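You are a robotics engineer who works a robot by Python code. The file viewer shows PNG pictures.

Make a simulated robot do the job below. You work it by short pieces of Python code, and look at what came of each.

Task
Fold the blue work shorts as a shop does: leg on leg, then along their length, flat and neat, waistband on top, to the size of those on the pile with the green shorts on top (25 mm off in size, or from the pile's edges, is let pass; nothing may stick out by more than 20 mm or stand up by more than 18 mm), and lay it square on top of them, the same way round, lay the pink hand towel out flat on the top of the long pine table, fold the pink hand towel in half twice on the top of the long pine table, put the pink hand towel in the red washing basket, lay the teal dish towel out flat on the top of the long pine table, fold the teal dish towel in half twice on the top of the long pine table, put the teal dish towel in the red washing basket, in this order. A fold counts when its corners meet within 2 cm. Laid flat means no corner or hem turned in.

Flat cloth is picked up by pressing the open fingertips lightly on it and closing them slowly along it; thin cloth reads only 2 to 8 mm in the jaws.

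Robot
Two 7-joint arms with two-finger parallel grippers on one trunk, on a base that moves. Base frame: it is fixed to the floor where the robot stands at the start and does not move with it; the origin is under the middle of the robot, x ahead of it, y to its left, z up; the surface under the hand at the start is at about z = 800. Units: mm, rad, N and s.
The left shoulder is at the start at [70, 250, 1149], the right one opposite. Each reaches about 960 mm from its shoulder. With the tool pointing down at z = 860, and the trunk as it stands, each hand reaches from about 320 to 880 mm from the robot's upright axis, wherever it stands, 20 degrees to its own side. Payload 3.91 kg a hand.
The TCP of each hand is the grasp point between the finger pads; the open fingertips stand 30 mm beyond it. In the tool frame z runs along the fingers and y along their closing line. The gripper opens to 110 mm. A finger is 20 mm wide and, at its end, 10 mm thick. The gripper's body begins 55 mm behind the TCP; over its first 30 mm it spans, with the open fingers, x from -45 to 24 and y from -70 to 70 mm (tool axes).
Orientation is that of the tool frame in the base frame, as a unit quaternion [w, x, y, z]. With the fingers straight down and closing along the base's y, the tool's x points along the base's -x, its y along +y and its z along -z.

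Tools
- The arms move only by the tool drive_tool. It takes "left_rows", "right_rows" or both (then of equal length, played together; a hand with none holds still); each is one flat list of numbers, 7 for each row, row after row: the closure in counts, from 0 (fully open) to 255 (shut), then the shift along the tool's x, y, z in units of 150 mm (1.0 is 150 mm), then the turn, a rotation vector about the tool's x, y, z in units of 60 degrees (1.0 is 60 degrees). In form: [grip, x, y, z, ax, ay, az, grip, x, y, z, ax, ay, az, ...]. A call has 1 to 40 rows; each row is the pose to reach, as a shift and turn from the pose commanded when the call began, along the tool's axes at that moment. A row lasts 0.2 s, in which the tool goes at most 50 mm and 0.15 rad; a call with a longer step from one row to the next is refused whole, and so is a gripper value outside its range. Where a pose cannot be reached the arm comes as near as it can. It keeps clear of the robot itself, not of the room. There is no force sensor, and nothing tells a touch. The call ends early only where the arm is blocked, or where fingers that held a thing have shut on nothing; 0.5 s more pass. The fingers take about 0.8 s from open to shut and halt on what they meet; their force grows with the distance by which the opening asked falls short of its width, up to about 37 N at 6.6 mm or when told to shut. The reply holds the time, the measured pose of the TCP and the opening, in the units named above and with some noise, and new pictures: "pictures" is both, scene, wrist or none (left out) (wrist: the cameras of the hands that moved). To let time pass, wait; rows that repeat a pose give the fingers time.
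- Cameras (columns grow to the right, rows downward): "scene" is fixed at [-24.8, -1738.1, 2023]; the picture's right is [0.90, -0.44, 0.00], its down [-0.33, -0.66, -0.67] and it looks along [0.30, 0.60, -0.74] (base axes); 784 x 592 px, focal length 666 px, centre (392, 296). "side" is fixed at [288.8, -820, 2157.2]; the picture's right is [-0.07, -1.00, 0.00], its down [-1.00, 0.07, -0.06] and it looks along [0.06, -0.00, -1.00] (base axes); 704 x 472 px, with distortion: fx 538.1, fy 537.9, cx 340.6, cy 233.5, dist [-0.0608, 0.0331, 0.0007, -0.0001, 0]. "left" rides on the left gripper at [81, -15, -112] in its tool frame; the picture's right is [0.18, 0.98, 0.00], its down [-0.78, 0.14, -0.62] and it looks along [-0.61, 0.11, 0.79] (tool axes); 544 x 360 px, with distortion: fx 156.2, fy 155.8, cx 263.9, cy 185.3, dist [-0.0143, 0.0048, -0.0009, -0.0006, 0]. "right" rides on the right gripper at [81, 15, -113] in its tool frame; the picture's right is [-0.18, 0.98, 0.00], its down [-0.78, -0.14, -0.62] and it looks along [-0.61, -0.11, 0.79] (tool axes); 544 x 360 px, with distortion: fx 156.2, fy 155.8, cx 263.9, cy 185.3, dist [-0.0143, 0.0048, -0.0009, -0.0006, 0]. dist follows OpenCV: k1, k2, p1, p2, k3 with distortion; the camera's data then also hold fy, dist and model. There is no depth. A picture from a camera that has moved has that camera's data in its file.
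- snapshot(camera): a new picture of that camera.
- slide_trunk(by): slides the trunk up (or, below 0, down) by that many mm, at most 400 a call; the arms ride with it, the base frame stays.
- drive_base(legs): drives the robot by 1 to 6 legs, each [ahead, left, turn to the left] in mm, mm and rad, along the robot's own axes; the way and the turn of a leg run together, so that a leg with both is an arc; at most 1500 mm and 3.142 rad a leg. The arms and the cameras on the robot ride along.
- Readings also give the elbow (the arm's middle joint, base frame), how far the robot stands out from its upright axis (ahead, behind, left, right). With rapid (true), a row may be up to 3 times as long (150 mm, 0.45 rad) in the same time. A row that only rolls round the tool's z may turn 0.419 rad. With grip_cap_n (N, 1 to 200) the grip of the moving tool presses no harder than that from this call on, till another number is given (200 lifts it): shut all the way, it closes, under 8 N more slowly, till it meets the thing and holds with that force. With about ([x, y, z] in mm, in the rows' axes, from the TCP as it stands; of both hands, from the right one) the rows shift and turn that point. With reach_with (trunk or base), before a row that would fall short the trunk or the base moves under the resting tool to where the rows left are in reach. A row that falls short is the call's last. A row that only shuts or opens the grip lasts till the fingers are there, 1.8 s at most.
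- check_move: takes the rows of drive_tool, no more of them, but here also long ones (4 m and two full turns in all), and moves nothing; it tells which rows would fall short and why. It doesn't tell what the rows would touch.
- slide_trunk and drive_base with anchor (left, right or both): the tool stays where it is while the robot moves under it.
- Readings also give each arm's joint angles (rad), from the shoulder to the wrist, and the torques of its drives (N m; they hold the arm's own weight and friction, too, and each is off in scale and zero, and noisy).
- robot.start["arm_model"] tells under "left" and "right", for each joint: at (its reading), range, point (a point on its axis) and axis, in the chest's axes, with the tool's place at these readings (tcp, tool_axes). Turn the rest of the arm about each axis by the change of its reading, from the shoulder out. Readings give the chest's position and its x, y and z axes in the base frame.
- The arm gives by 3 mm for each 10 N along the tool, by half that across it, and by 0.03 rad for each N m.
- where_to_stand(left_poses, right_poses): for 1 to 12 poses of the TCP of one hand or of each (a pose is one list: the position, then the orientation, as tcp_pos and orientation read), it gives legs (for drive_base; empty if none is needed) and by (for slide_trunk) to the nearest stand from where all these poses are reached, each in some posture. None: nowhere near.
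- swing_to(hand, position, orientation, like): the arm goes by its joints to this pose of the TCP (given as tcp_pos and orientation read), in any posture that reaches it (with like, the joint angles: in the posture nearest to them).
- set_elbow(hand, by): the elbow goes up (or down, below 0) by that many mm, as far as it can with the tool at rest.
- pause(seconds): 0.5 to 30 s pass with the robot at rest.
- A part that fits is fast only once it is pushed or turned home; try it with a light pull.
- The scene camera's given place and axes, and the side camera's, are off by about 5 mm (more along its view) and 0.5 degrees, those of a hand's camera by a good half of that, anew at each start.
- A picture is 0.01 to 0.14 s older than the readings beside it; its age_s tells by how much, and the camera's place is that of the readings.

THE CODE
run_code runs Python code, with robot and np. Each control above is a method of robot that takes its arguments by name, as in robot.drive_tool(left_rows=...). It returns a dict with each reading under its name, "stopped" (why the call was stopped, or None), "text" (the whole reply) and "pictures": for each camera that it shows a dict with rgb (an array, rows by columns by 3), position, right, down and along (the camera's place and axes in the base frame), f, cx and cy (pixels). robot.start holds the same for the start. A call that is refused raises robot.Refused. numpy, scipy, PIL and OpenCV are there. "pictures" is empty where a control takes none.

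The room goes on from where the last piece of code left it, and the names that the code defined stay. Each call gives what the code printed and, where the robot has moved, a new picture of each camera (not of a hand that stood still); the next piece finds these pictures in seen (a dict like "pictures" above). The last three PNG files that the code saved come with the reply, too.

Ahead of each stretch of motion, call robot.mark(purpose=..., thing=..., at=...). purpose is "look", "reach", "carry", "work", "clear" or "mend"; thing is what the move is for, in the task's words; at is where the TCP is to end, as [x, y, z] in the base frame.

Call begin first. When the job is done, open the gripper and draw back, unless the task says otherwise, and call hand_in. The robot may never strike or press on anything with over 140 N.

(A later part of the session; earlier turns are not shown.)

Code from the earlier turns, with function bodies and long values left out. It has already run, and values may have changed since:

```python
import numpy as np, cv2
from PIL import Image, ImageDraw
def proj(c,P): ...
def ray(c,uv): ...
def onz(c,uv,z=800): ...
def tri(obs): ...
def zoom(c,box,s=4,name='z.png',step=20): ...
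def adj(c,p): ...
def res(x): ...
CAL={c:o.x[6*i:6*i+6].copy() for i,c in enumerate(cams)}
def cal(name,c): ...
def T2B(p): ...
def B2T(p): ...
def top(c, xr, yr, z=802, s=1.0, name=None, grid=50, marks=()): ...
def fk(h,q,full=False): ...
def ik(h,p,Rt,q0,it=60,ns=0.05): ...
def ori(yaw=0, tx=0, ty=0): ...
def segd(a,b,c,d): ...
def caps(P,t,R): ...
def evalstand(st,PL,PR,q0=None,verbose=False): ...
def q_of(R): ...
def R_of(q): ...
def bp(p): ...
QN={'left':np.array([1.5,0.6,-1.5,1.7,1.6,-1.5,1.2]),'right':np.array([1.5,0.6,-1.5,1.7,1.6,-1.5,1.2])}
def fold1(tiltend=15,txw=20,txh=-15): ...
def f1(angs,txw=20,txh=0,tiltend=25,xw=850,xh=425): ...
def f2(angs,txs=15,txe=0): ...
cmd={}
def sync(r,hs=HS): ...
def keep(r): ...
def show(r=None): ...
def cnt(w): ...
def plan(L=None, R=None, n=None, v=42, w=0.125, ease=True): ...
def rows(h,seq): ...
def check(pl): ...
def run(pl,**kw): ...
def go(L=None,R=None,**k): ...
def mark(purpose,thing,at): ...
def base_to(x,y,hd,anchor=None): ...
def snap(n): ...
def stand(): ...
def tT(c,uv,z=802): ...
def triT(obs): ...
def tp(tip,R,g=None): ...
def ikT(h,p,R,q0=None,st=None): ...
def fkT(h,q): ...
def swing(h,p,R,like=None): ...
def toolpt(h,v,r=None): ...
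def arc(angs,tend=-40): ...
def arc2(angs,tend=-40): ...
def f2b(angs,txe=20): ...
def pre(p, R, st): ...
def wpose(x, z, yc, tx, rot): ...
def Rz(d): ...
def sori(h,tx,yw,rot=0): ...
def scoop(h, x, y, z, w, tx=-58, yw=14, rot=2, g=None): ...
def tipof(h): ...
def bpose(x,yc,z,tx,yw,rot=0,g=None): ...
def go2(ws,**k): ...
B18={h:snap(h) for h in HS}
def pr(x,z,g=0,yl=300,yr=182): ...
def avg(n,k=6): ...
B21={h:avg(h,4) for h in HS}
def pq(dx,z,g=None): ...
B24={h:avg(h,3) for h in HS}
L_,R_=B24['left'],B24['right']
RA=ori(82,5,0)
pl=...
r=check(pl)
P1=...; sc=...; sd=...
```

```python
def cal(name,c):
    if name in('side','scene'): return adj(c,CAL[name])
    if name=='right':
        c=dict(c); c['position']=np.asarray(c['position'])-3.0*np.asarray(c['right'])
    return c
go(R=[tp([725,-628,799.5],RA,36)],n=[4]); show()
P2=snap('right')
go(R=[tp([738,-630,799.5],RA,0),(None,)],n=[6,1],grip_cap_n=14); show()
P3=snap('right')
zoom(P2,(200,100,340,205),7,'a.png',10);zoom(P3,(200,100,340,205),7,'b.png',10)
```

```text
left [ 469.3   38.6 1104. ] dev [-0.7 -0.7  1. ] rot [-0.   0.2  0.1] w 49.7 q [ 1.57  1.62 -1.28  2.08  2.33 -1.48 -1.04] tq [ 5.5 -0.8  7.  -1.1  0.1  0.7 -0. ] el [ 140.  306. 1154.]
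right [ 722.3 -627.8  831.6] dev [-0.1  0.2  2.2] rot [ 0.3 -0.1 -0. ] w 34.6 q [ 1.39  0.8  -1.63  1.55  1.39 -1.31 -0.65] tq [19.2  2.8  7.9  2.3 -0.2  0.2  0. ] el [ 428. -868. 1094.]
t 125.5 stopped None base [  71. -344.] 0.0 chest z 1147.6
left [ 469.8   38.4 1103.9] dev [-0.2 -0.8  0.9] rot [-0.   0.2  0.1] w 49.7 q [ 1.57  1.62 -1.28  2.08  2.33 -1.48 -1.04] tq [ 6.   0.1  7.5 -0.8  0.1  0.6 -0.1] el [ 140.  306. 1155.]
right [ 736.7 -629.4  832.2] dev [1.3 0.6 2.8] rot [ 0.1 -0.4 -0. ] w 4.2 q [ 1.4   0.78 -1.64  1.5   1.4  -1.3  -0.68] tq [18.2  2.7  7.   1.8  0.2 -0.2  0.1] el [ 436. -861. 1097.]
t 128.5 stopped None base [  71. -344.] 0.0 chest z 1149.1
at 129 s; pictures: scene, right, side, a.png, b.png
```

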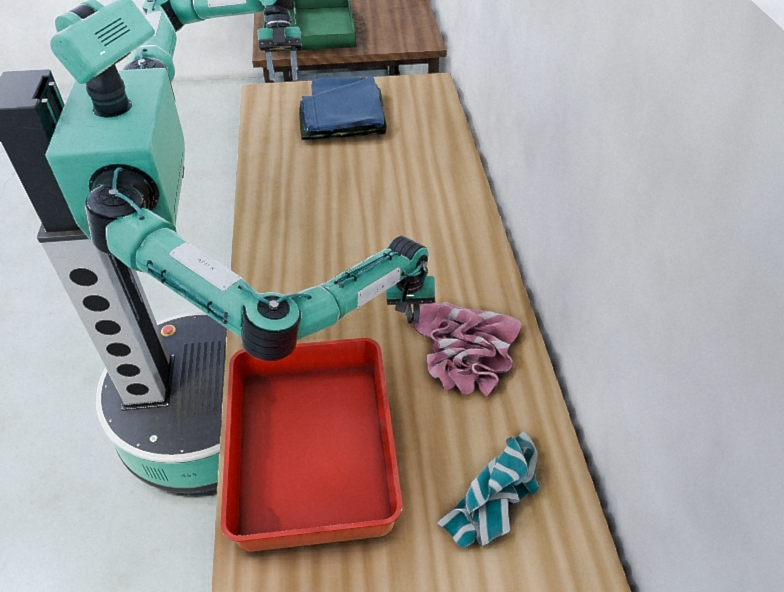

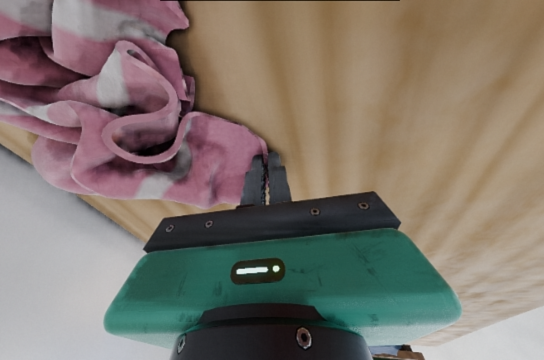

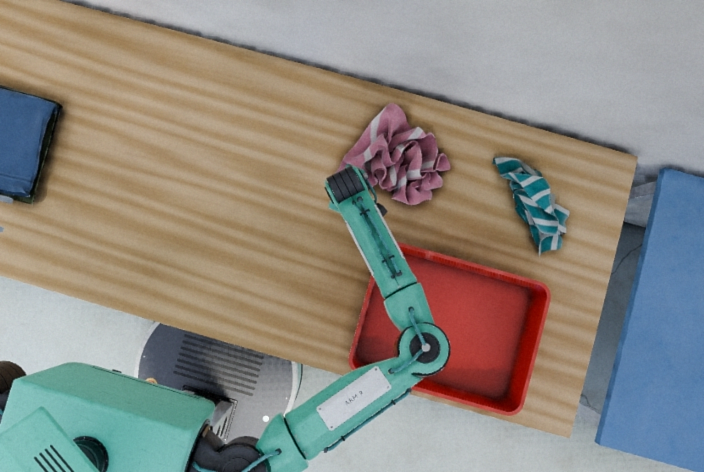

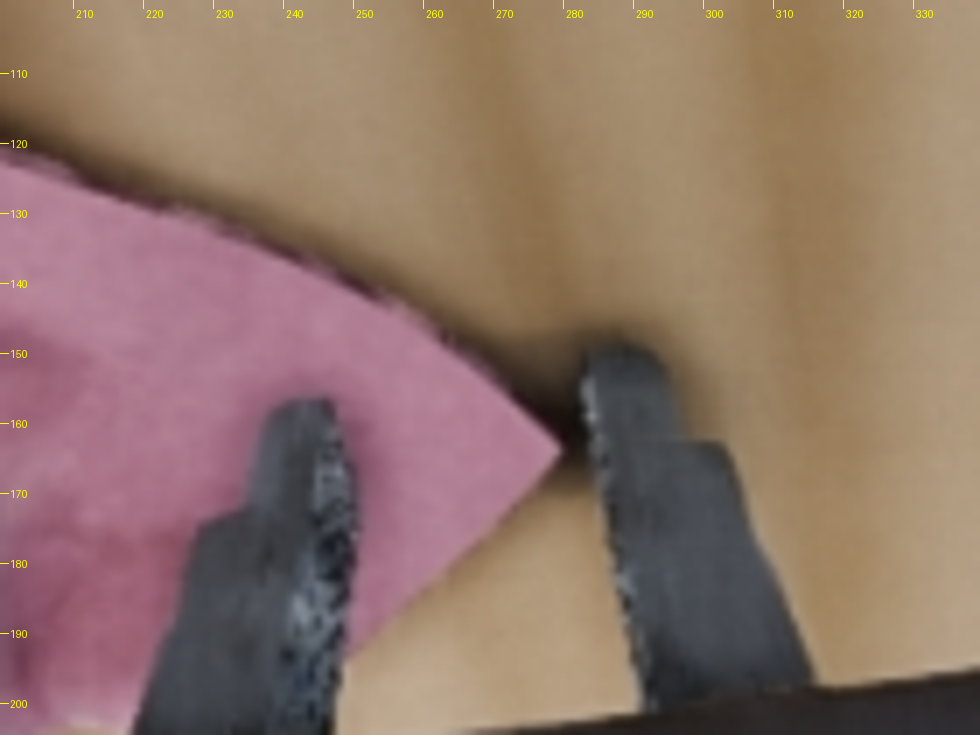

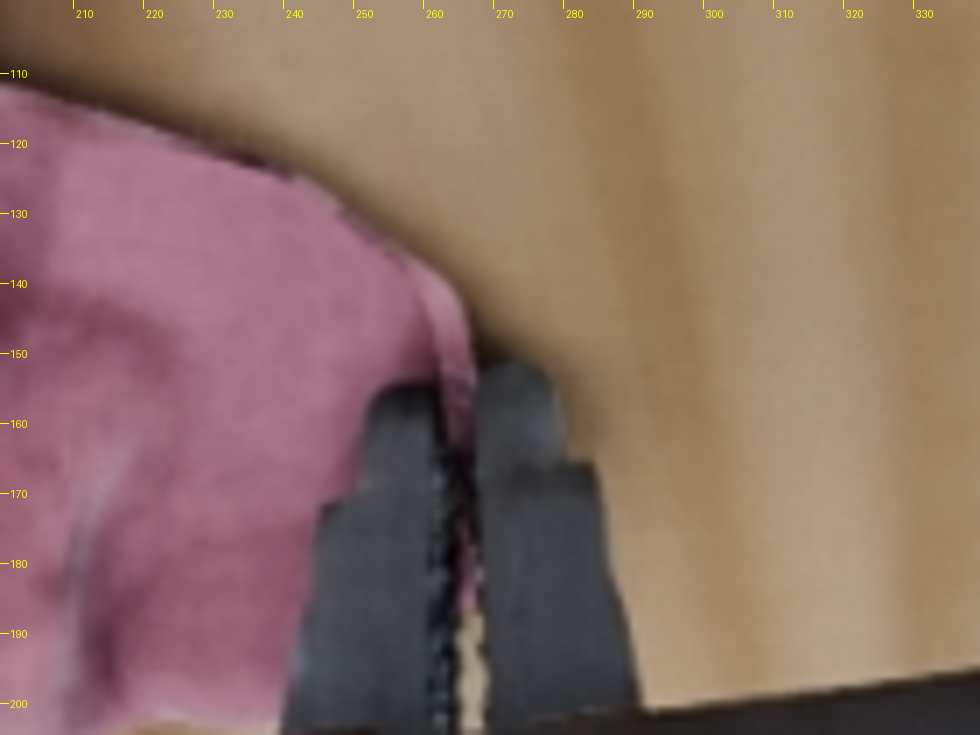

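```python
mark('work','pink hand towel',[620,-420,1460])
Ra=[tp([745,-625,930],ori(85,3,6)),tp([700,-530,1200],ori(90,0,30)),tp([620,-390,1440],ori(90,0,58))]
print(evalstand(stand(),[cmd['left']]*3,Ra,QN,True))
pl=plan(R=Ra,v=40); r=check(pl)
if 'every row' in r['text']:
    run(pl); show()
    sc=snap('scene'); zoom(sc,(280,0,480,300),4,'a.png')
```

```text
l e0 [ 1.46  1.61 -1.18  2.07  2.32 -1.47 -1.05] el[ 143.  308. 1155.] r e0 [ 1.52  0.79 -1.5   1.47  1.58 -1.5  -0.81] el[ 432. -863. 1137.] 376
 l e0 [ 1.46  1.61 -1.18  2.07  2.32 -1.47 -1.05] el[ 143.  308. 1155.] r e0 [ 1.8   0.73 -1.29  1.41  2.07 -1.65 -0.74] el[ 438. -845. 1227.] 376
 l e0 [ 1.46  1.61 -1.18  2.07  2.32 -1.47 -1.05] el[ 143.  308. 1156.] r e0 [ 1.84  0.46 -0.79  1.33  2.11 -1.56 -0.32] el[ 486. -755. 1261.] 376
(0, 376, np.float64(0.36), 324)
check 19 rows: every row is in reach
left [ 470.    38.3 1103.7] dev [-0.  -1.   0.7] rot [0.  0.3 0.1] w 49.7 q [ 1.57  1.62 -1.28  2.08  2.33 -1.48 -1.04] tq [ 6.1 -0.3  6.9 -1.1  0.1  0.7 -0.1] el [ 140.  306. 1155.]
right [ 618.8 -416.9 1455.4] dev [-1.2 -1.5 -0.5] rot [ 0.2 -0.2 -0.1] w 4.2 q [ 1.97  0.55 -1.04  1.35  2.31 -1.42 -0.4 ] tq [22.2 -1.5  8.3 -0.5  0.4  0.7 -0. ] el [ 458. -789. 1295.]
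t 133.5 stopped None base [  71. -344.] 0.0 chest z 1148.5
at 134 s; pictures: scene, right, side, a.png
```

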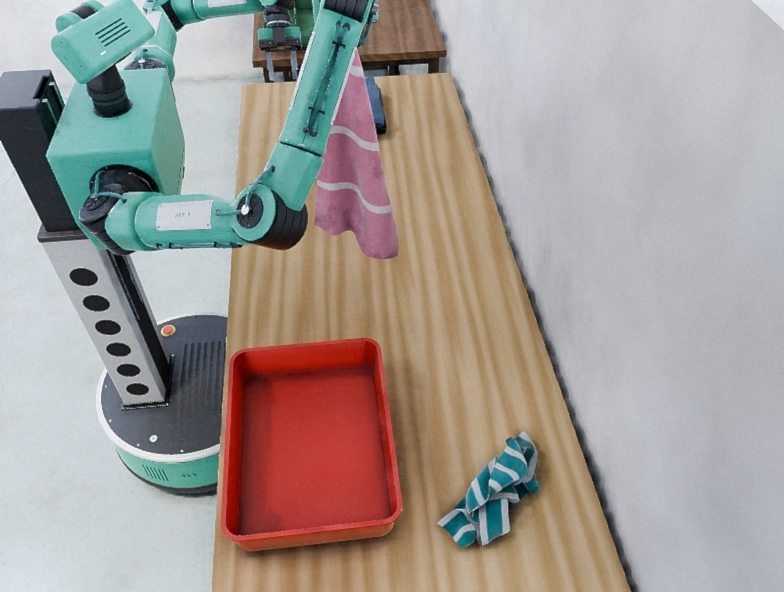

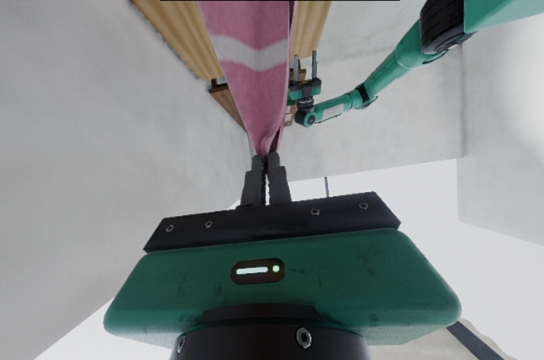

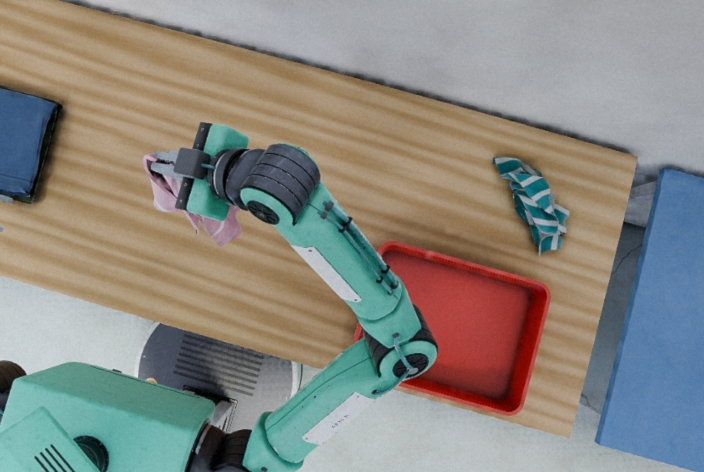

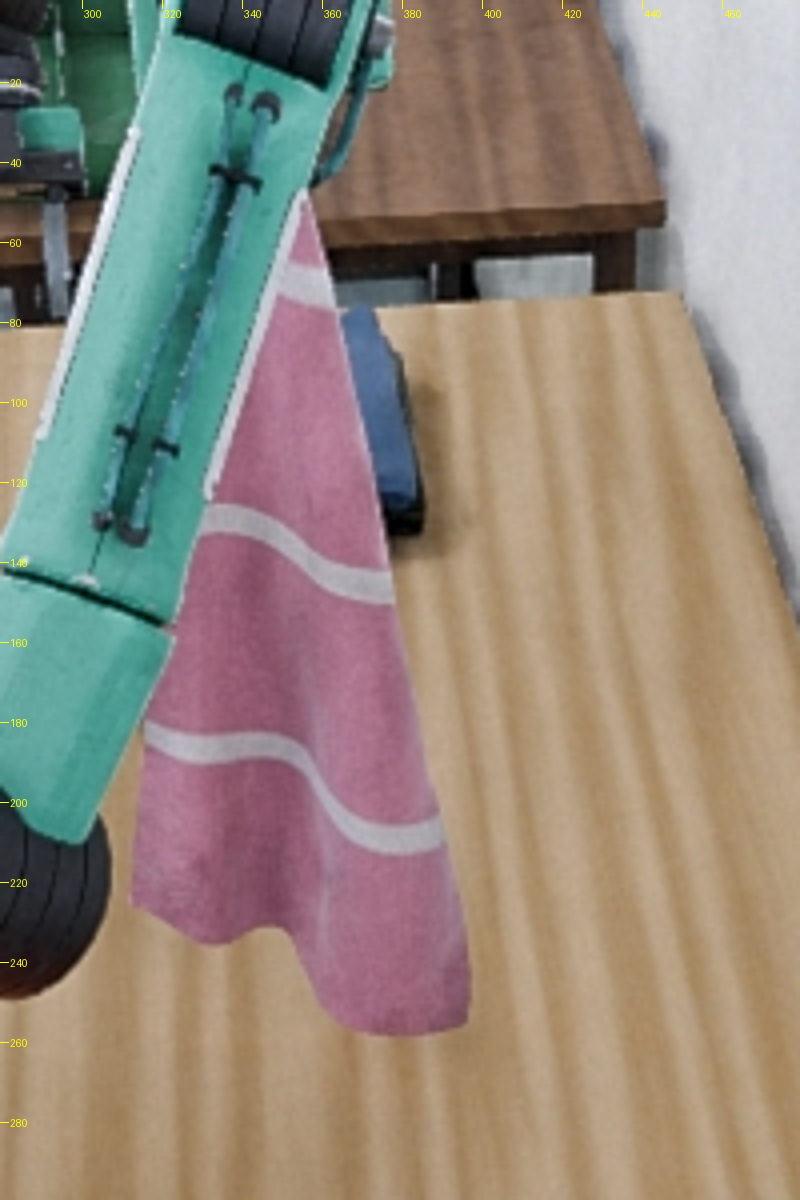

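```python
import time
time.sleep(2.0)
L1=avg('left',3); sd=snap('side'); sc=snap('scene'); R1=snap('right')
zoom(L1,(190,90,350,210),7,'a.png',10)
zoom(sd,(130,130,260,260),8,'b.png',10)
zoom(R1,(170,0,340,170),5,'c.png',10)
```

```text
at 137 s; pictures: a.png, b.png, c.png
```

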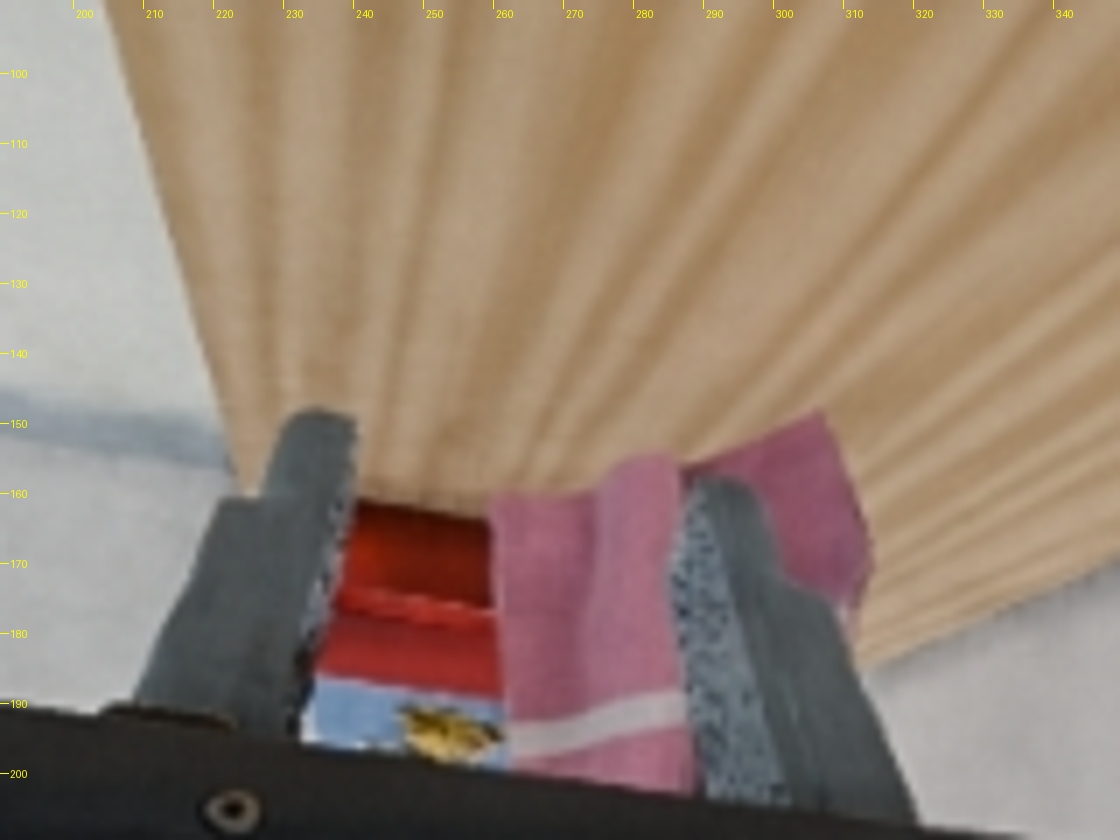

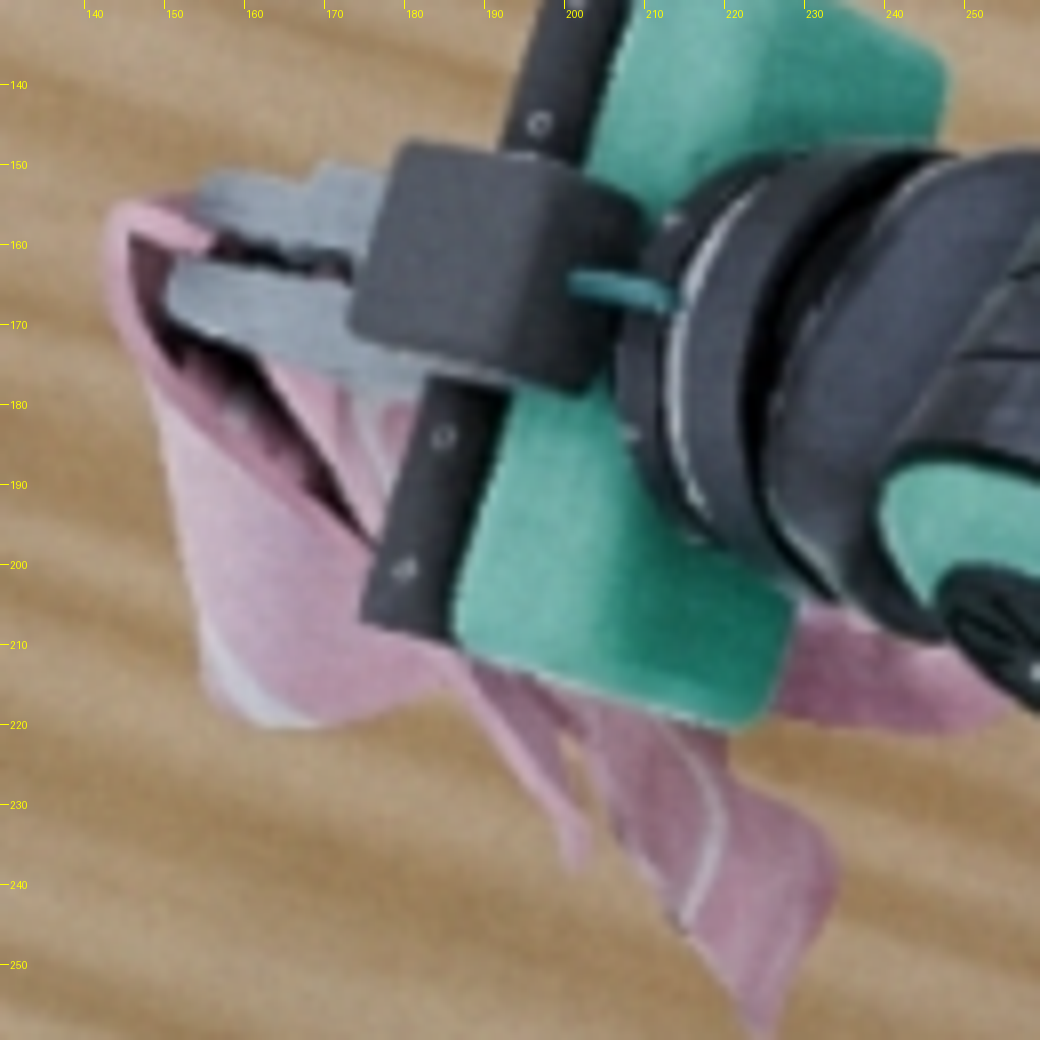

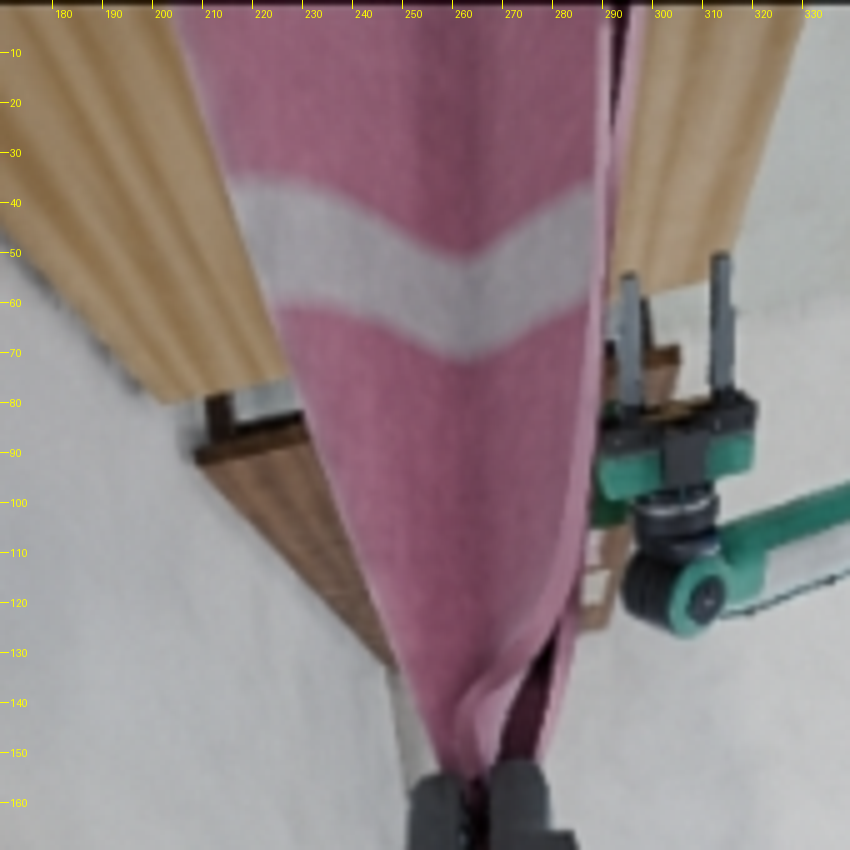

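```python
A_=tipof('right'); print(A_)
zoom(sd,(150,190,250,280),9,'a.png',10)
print('D',triT([(sd,(225,261)),(sc,(312,225)),(L1,(259,160))]))
print('C',triT([(sc,(396,254)),(L1,(306.5,148))]))
for z in(1100,1130,1160,1190,1220):
    P=tT(sd,(202,238.5),z); print(z,P.round(),round(np.linalg.norm(P-A_)),proj(sc,T2B(P)).round(),proj(R1,T2B(P)).round(),tT(sd,(186,213),z+100).round(),tT(sd,(163,220),z).round())
zoom(sc,(290,100,410,270),6,'b.png',10)
```

```text
[ 620. -390. 1440.]
D (array([ 499. , -403.2,  916.9]), [array([-1. , -3.8]), array([-7.1,  2.8]), array([2.4, 1.2])])
C (array([ 707. , -429.5,  816.7]), [array([-6.2,  3.1]), array([3.8, 1.5])])
1100 [ 529. -391. 1100.] 352 [310. 163.] [ 333. -453.] [ 567. -377. 1200.] [ 544. -305. 1100.]
1130 [ 530. -399. 1130.] 323 [310. 154.] [ 339. -399.] [ 566. -386. 1230.] [ 544. -316. 1130.]
1160 [ 530. -407. 1160.] 295 [309. 145.] [ 345. -348.] [ 565. -396. 1260.] [ 544. -326. 1160.]
1190 [ 531. -415. 1190.] 267 [308. 136.] [ 351. -298.] [ 565. -405. 1290.] [ 544. -337. 1190.]
1220 [ 531. -423. 1220.] 240 [307. 126.] [ 358. -249.] [ 564. -415. 1320.] [ 544. -347. 1220.]
at 137 s; pictures: a.png, b.png
```

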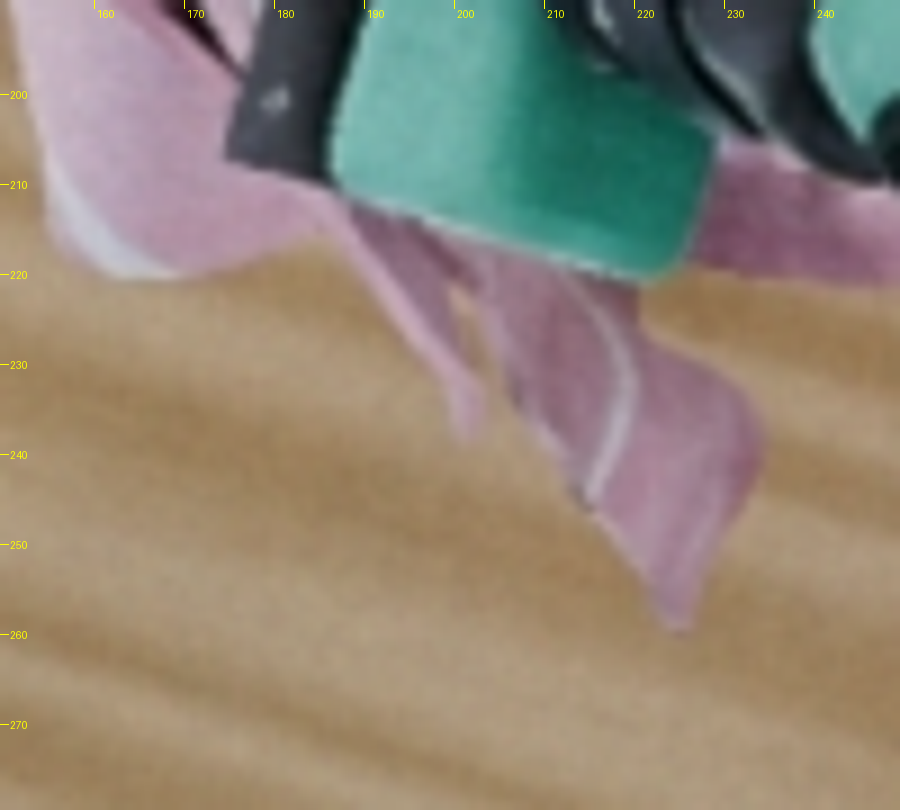

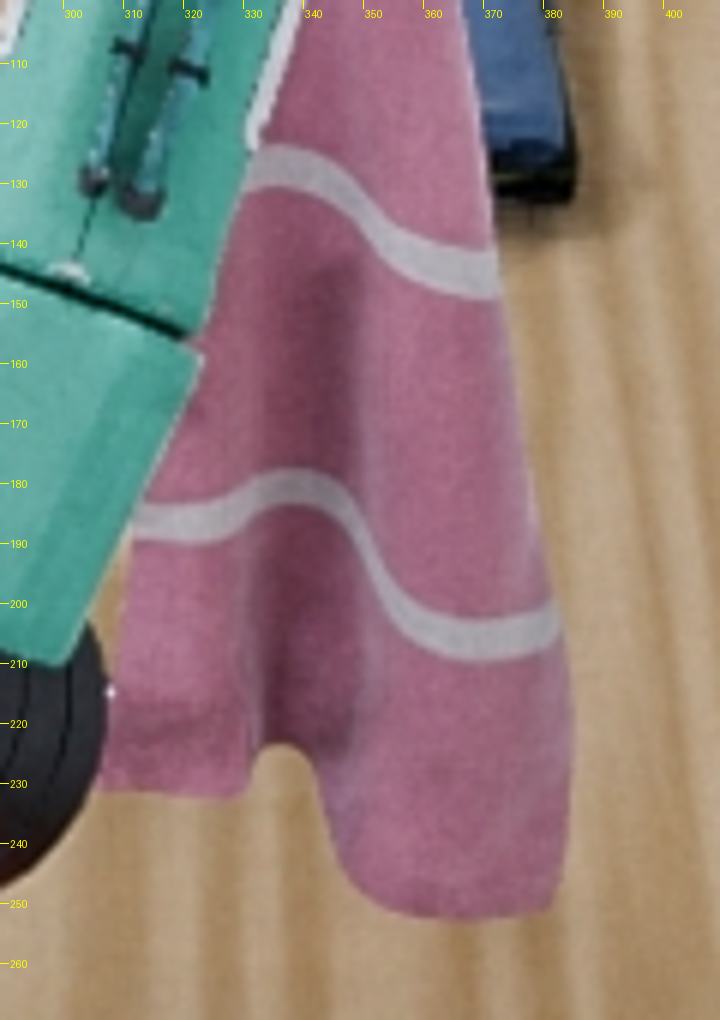

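```python
mark('reach','pink hand towel',[650,-355,1150])
RH=Rz(-70)@ori(90,0,58)
def hz(az,el=0):  # left hand, tool pointing at azimuth az, elevation el, jaws level, camera below
    return Rz(az+90)@ori(-90,0,-(90+el))
La=[tp([500,-80,1110],Rz(20)@ori(-90,0,-68),60),tp([560,-262,1150],hz(-45),64)]
Ra=[tp([650,-410,1455],Rz(-35)@ori(90,0,58)),tp([680,-430,1465],RH)]
print(evalstand(stand(),La+[tp([660,-362,1150],hz(-45))],Ra+Ra[-1:],QN,True))
pl=plan(La,Ra,n=[9,11]); r=check(pl)
if 'every row' in r['text']:
    run(pl); robot.pause(seconds=2.0); show()
    L1=snap('left'); sd=snap('side'); sc=snap('scene')
    zoom(L1,(150,60,400,210),5,'a.png',10)
    zoom(sd,(100,70,300,270),5,'b.png',10)
    zoom(sc,(280,0,480,300),4,'c.png')
```

```text
l e0 [ 1.54  1.67 -1.4   2.28  2.52 -0.77 -0.95] el[ 119.  308. 1152.] r e0 [ 2.    0.58 -0.98  1.52  1.78 -1.37  0.21] el[ 445. -798. 1302.] 376
 l e26 [ 1.04  1.03 -0.98  2.49  0.31 -0.69  1.11] el[ 332.  242. 1046.] r e0 [ 2.21  0.54 -1.25  1.56  1.45 -1.47  0.77] el[ 415. -782. 1367.] 364
 l e0 [ 1.14  0.65 -1.08  2.2   0.28 -0.74  1.  ] el[ 441.  134. 1019.] r e0 [ 2.21  0.54 -1.25  1.56  1.45 -1.47  0.77] el[ 415. -782. 1367.] 303
(36, 303, np.float64(0.02), 194)
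check 20 rows: left hand would fall short: row 17, 18, 19, 20 (row 17: joint 4 at its end (1 is at the shoulder); short by 17.0 mm and 0.052 rad; the last pose is in reach with the trunk moved by -100.0 mm; with reach_with the robot looks for a place from which the rows are in reach)
at 138 s; pictures: scene, side
```

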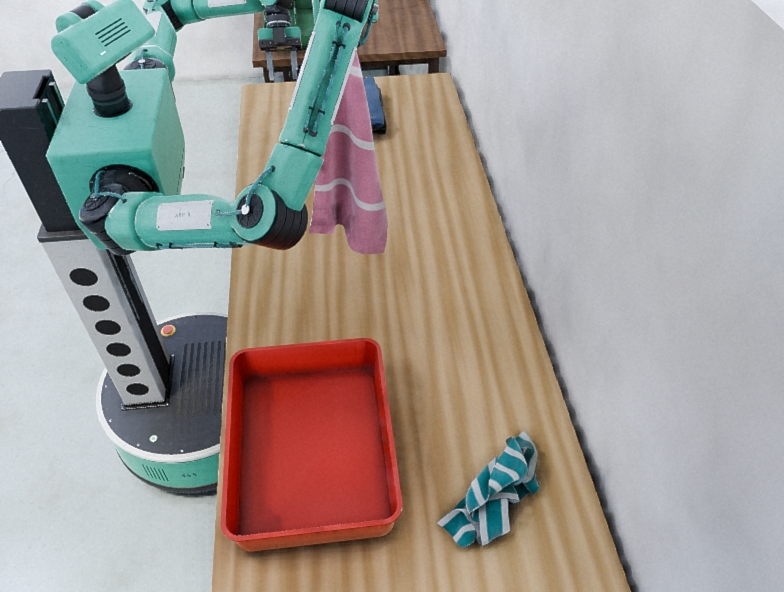

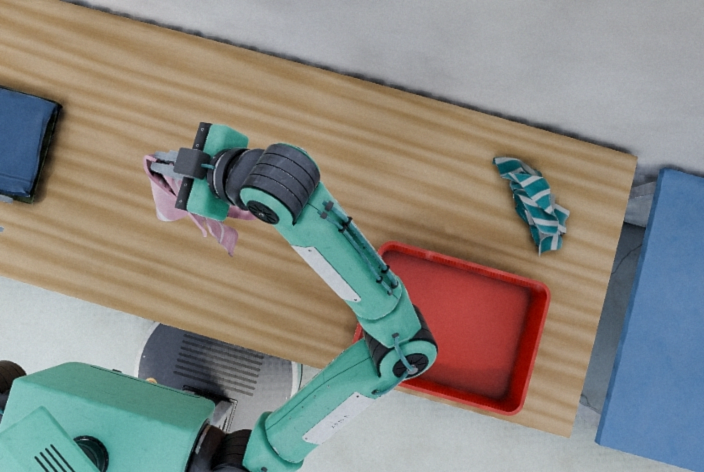

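```python
RH=Rz(-85)@ori(90,0,58)
mark('reach','pink hand towel',[690,-345,1150])
La=[tp([560,-90,1110],Rz(14)@ori(-90,0,-68),60),tp([630,-255,1150],hz(-58),64)]
Ra=[tp([660,-415,1455],Rz(-42)@ori(90,0,58)),tp([700,-440,1465],RH)]
pl=plan(La,Ra,n=[9,11]); r=check(pl)
if 'every row' in r['text']:
    run(pl); robot.pause(seconds=2.0); show()
    L1=snap('left'); sd=snap('side'); sc=snap('scene')
    zoom(L1,(150,60,400,210),5,'a.png',10)
    zoom(sd,(100,70,300,270),5,'b.png',10)
    zoom(sc,(280,0,480,300),4,'c.png')
```

```text
check 20 rows: every row is in reach
left [ 614.4 -231.2 1150.4] dev [ 0.3 -1.6  0.4] rot [ 0.3 -0.2 -0.1] w 61.9 q [ 1.87  1.1  -1.91  2.25  2.31  0.18 -0.68] tq [15.1 -4.   7.5 -0.6 -0.5  1.1 -0.1] el [ 334.  252. 1203.]
right [ 673.8 -444.3 1481. ] dev [-0.8 -2.1  0.1] rot [ 0.   0.  -0.1] w 4.2 q [ 2.43  0.49 -1.56  1.53  1.48 -1.44  0.99] tq [17.7 -2.   7.5 -4.6 -1.2  0.6  0. ] el [ 376. -767. 1425.]
t 142.4 stopped None base [  71. -344.] 0.0 chest z 1149.6
at 145 s; pictures: scene, right, left, side, a.png, b.png, c.png
```

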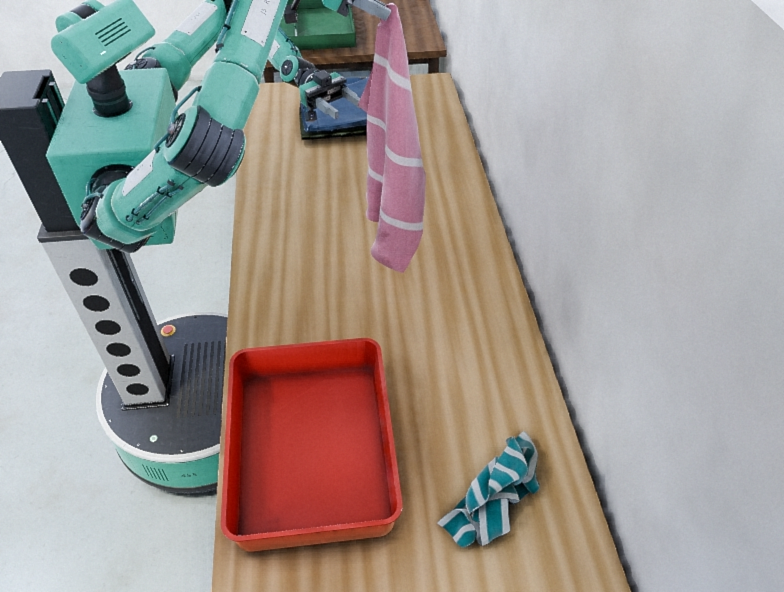

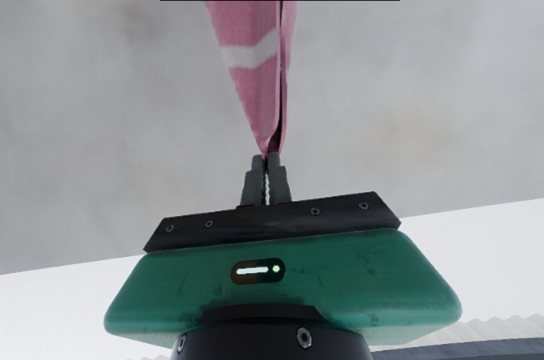

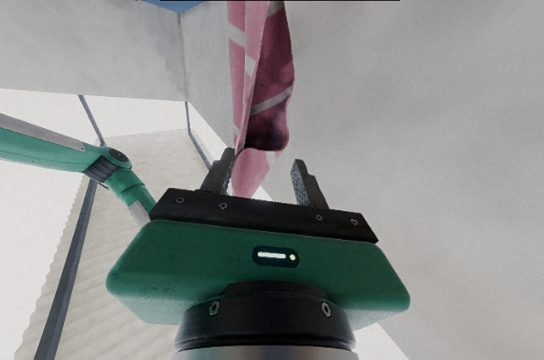

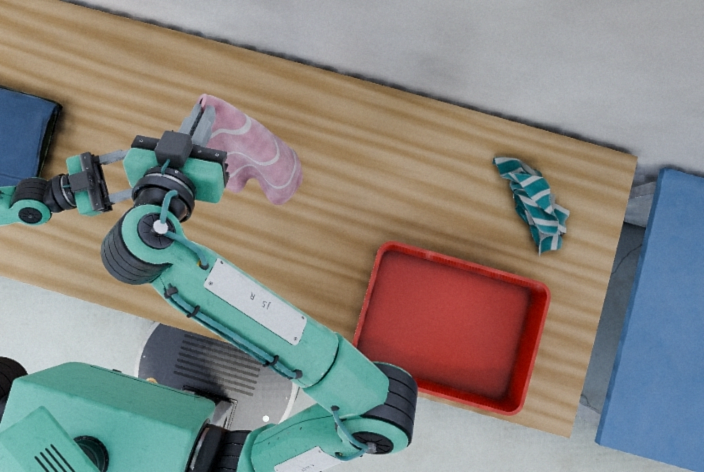

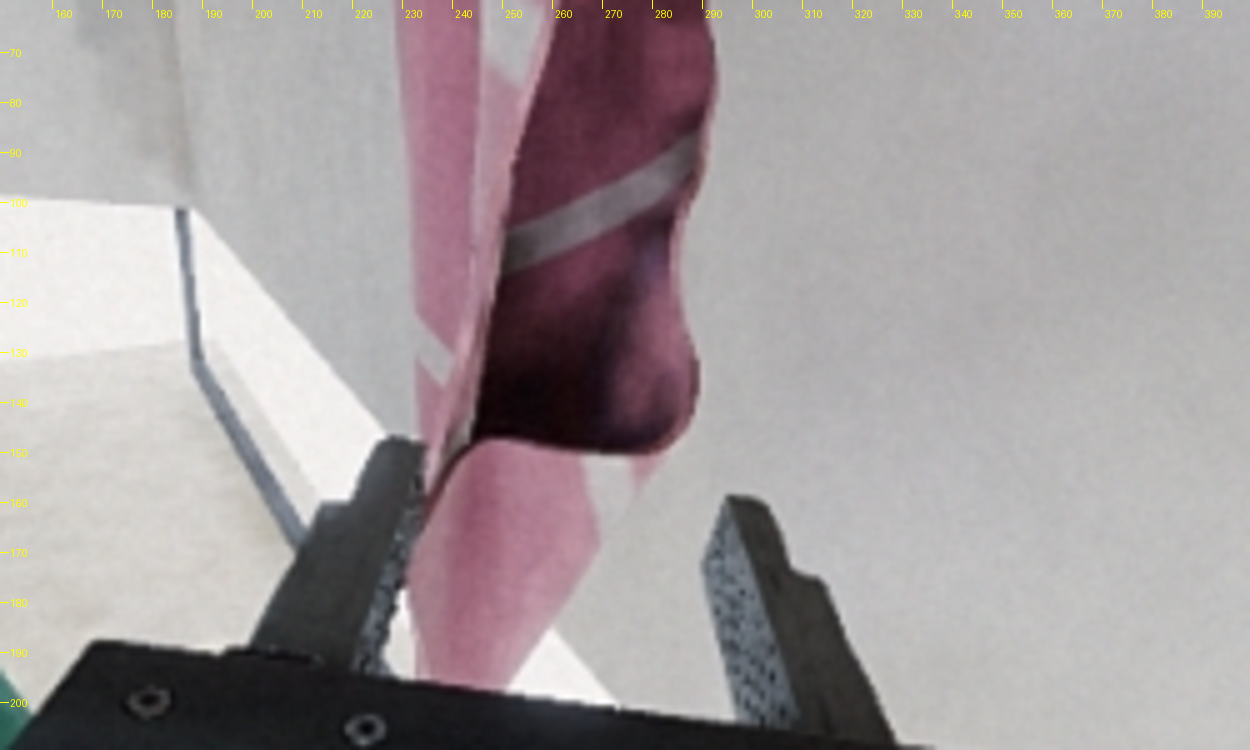

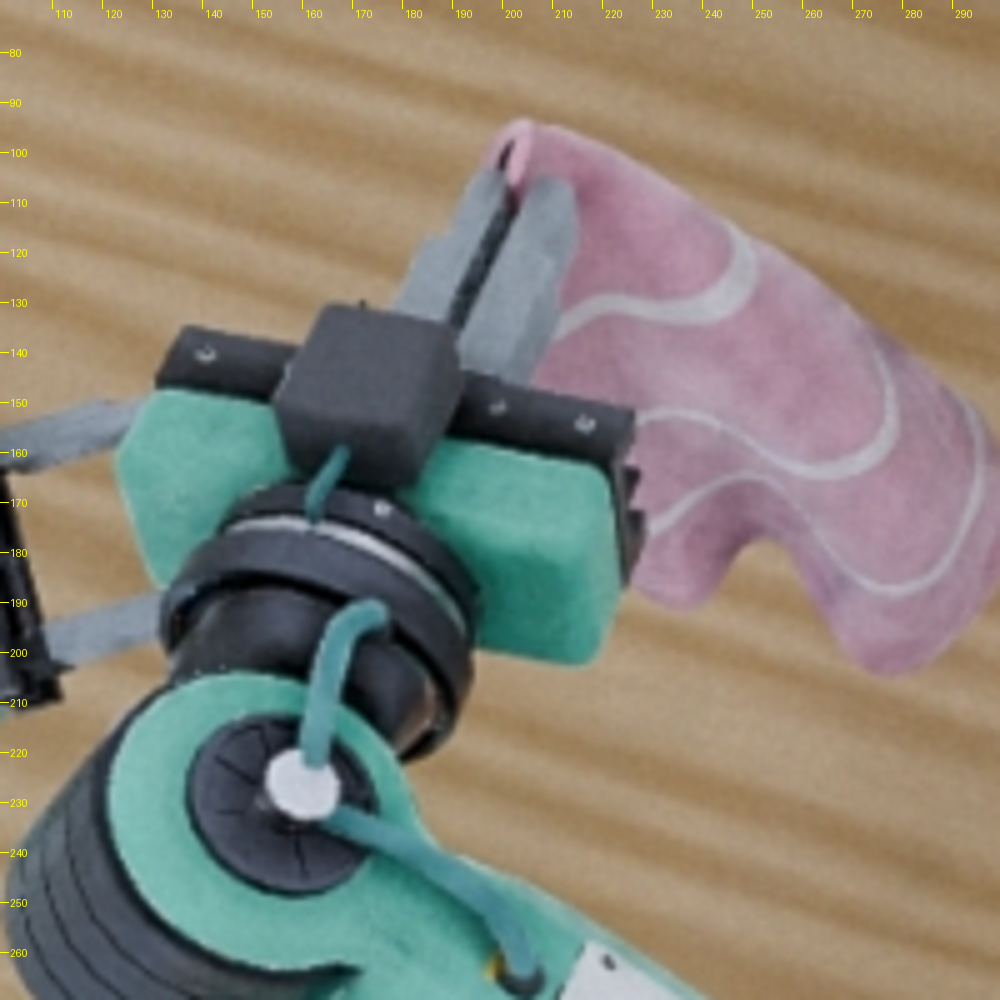

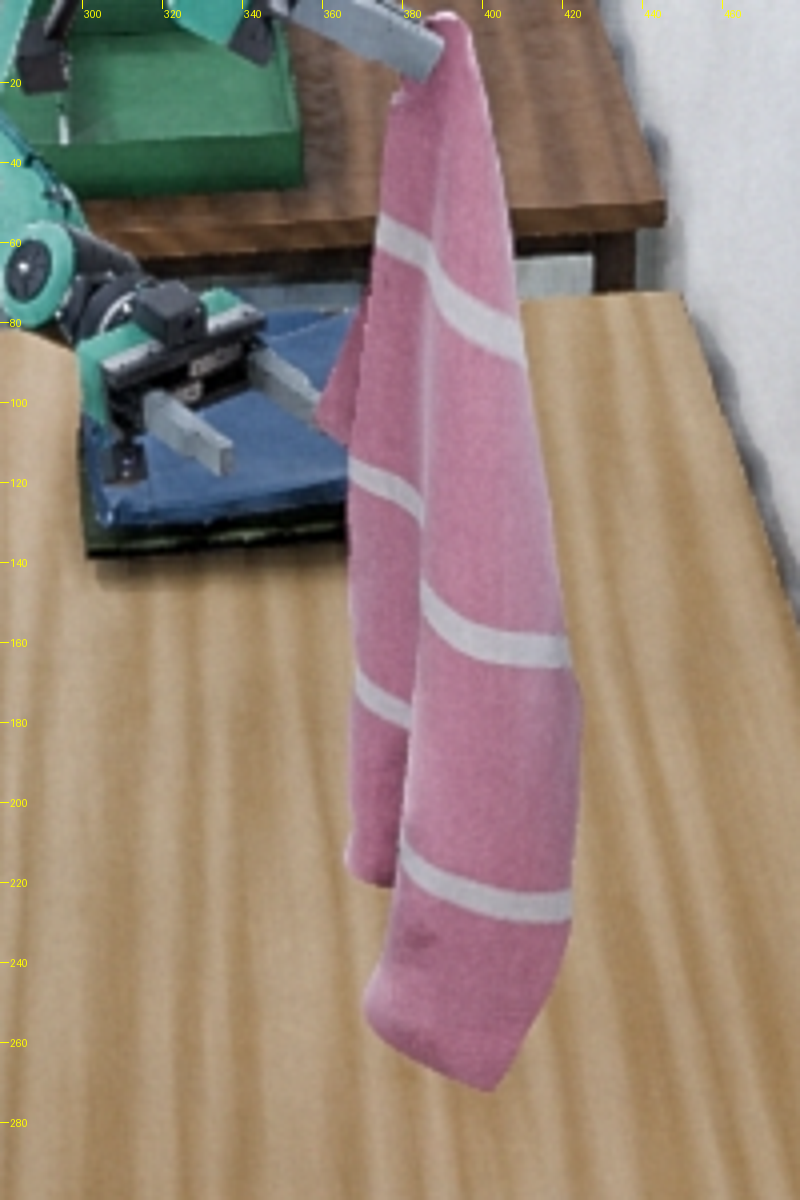

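```python
L2=snap('left'); sc2=snap('scene')
print('B',triT([(sc,(358.3,104)),(L1,(230.5,173))]))
for uv in[(245,147),(280,150),(234,193)]:
    print(uv,[ (B2T(np.asarray(L1['position'])+ray(L1,np.array(uv,float))*d).round().tolist(), proj(sc,np.asarray(L1['position'])+ray(L1,np.array(uv,float))*d).round().tolist()) for d in(230,260,290,320)])
zoom(L2,(200,110,310,205),10,'a.png',10)
zoom(sc2,(330,60,410,140),12,'b.png',10)
```

```text
B (array([ 644.4, -370.6, 1236.7]), [array([-0.6, -2.1]), array([ 0.1, -2.4])])
(245, 147) [([644.0, -324.0, 1166.0], [357.0, 118.0]), ([657.0, -348.0, 1179.0], [363.0, 119.0]), ([670.0, -372.0, 1192.0], [370.0, 119.0]), ([683.0, -396.0, 1204.0], [377.0, 120.0])]
(280, 150) [([685.0, -297.0, 1162.0], [374.0, 112.0]), ([704.0, -317.0, 1174.0], [382.0, 112.0]), ([723.0, -337.0, 1186.0], [392.0, 112.0]), ([741.0, -357.0, 1198.0], [401.0, 111.0])]
(234, 193) [([618.0, -296.0, 1222.0], [343.0, 90.0]), ([628.0, -316.0, 1242.0], [348.0, 87.0]), ([638.0, -336.0, 1262.0], [353.0, 83.0]), ([648.0, -356.0, 1282.0], [358.0, 79.0])]
at 147 s; pictures: a.png, b.png
```

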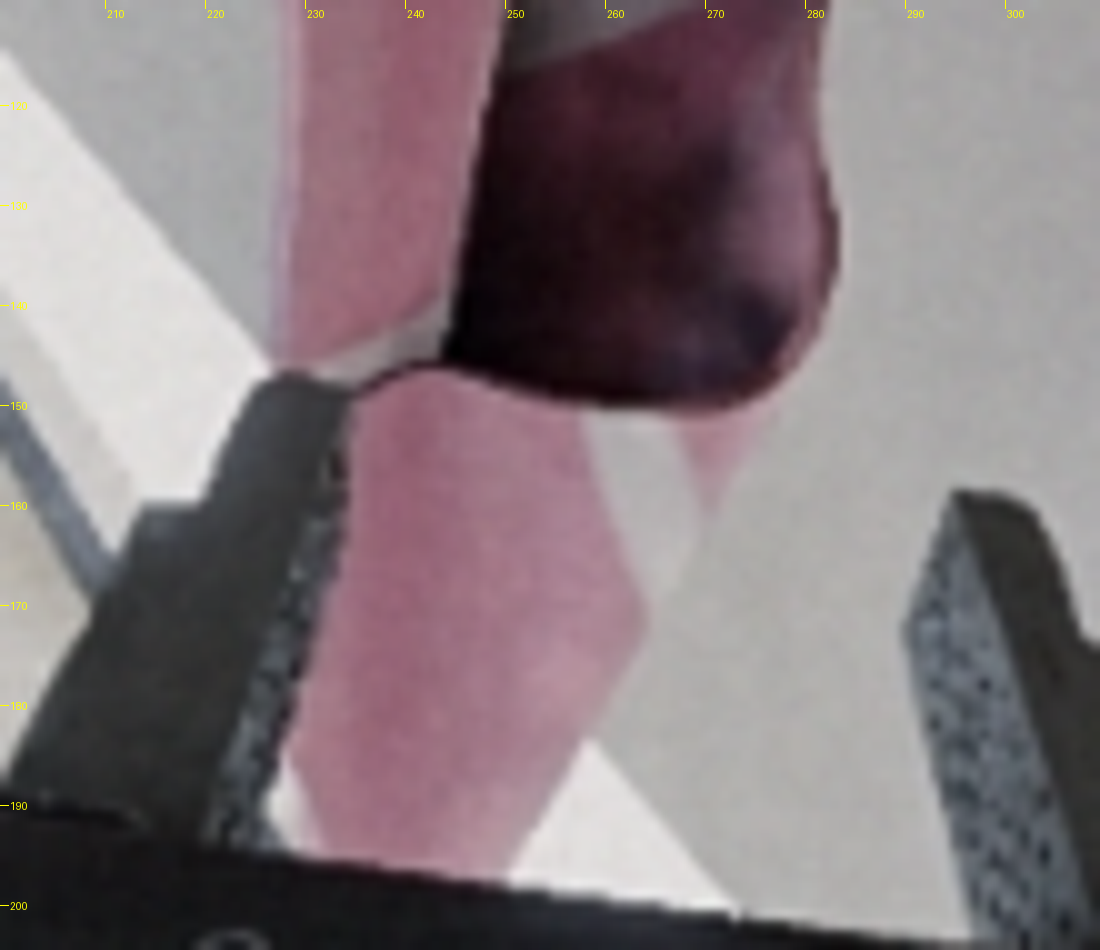

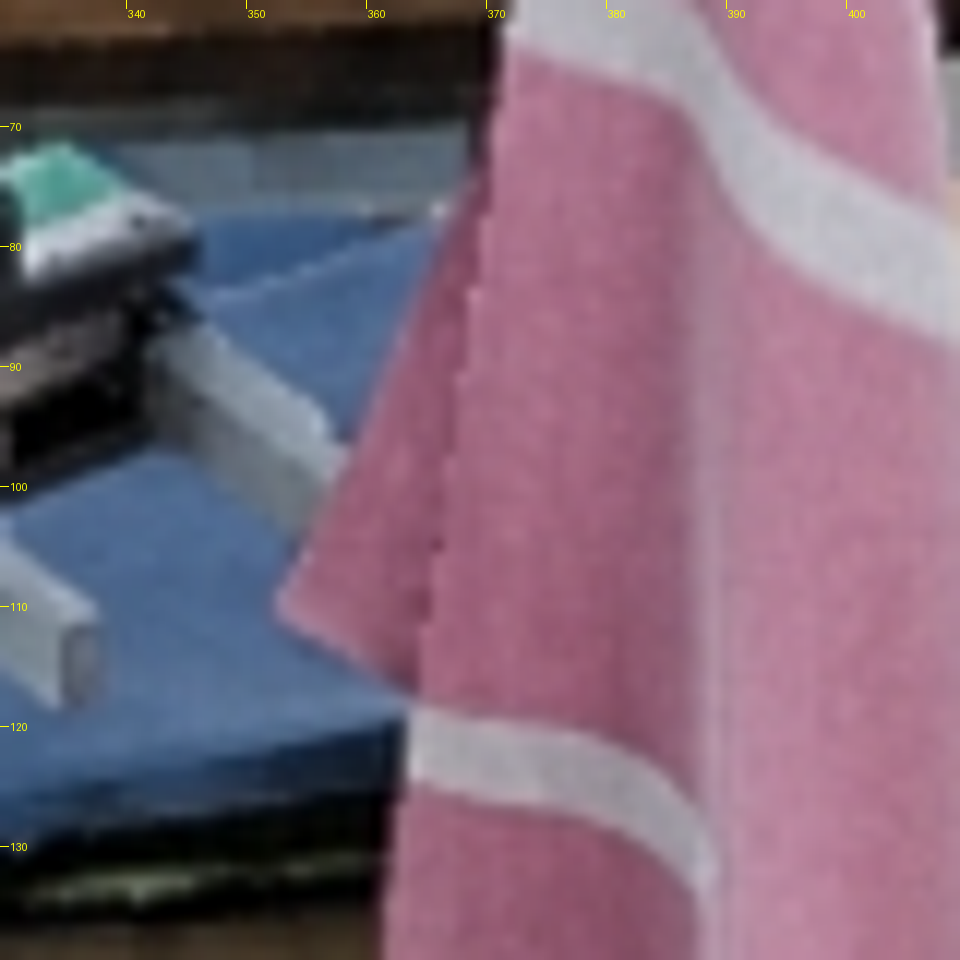

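```python
go(L=[tp([590,-305,1212],hz(-54),56)],n=[6]); robot.pause(seconds=1.5); show()
seq=[]
for i in range(4):
    seq.append((snap('left'),snap('scene'))); time.sleep(0.25)
def strip(ims,name):
    W=sum(i.size[0] for i in ims);H=max(i.size[1] for i in ims); o=Image.new('RGB',(W,H)); x=0
    for i in ims: o.paste(i,(x,0)); x+=i.size[0]
    o.save(name)
strip([zoom(s[0],(225,90,305,205),4,None,10) for s in seq],'a.png')
strip([zoom(s[1],(325,60,385,140),6,None,10) for s in seq],'b.png')
zoom(seq[-1][0],(200,60,330,205),8,'c.png',10)
```

```text
left [ 572.8 -282.6 1211.6] dev [ 0.4 -1.9 -0.4] rot [ 0.2 -0.   0.1] w 55.6 q [ 2.33  0.89 -2.2   2.38  2.77  0.47 -0.82] tq [13.8 -6.2  6.4 -3.4 -0.8  1.1 -0.1] el [ 342.  205. 1322.]
right [ 673.8 -444.3 1481. ] dev [-0.8 -2.1  0.1] rot [ 0.   0.  -0.1] w 4.2 q [ 2.43  0.49 -1.56  1.52  1.48 -1.44  0.99] tq [18.2 -1.   7.5 -3.9 -1.2  0.4  0.1] el [ 376. -767. 1425.]
t 148.8 stopped None base [  71. -344.] 0.0 chest z 1149.6
at 152 s; pictures: scene, left, side, a.png, b.png, c.png
```

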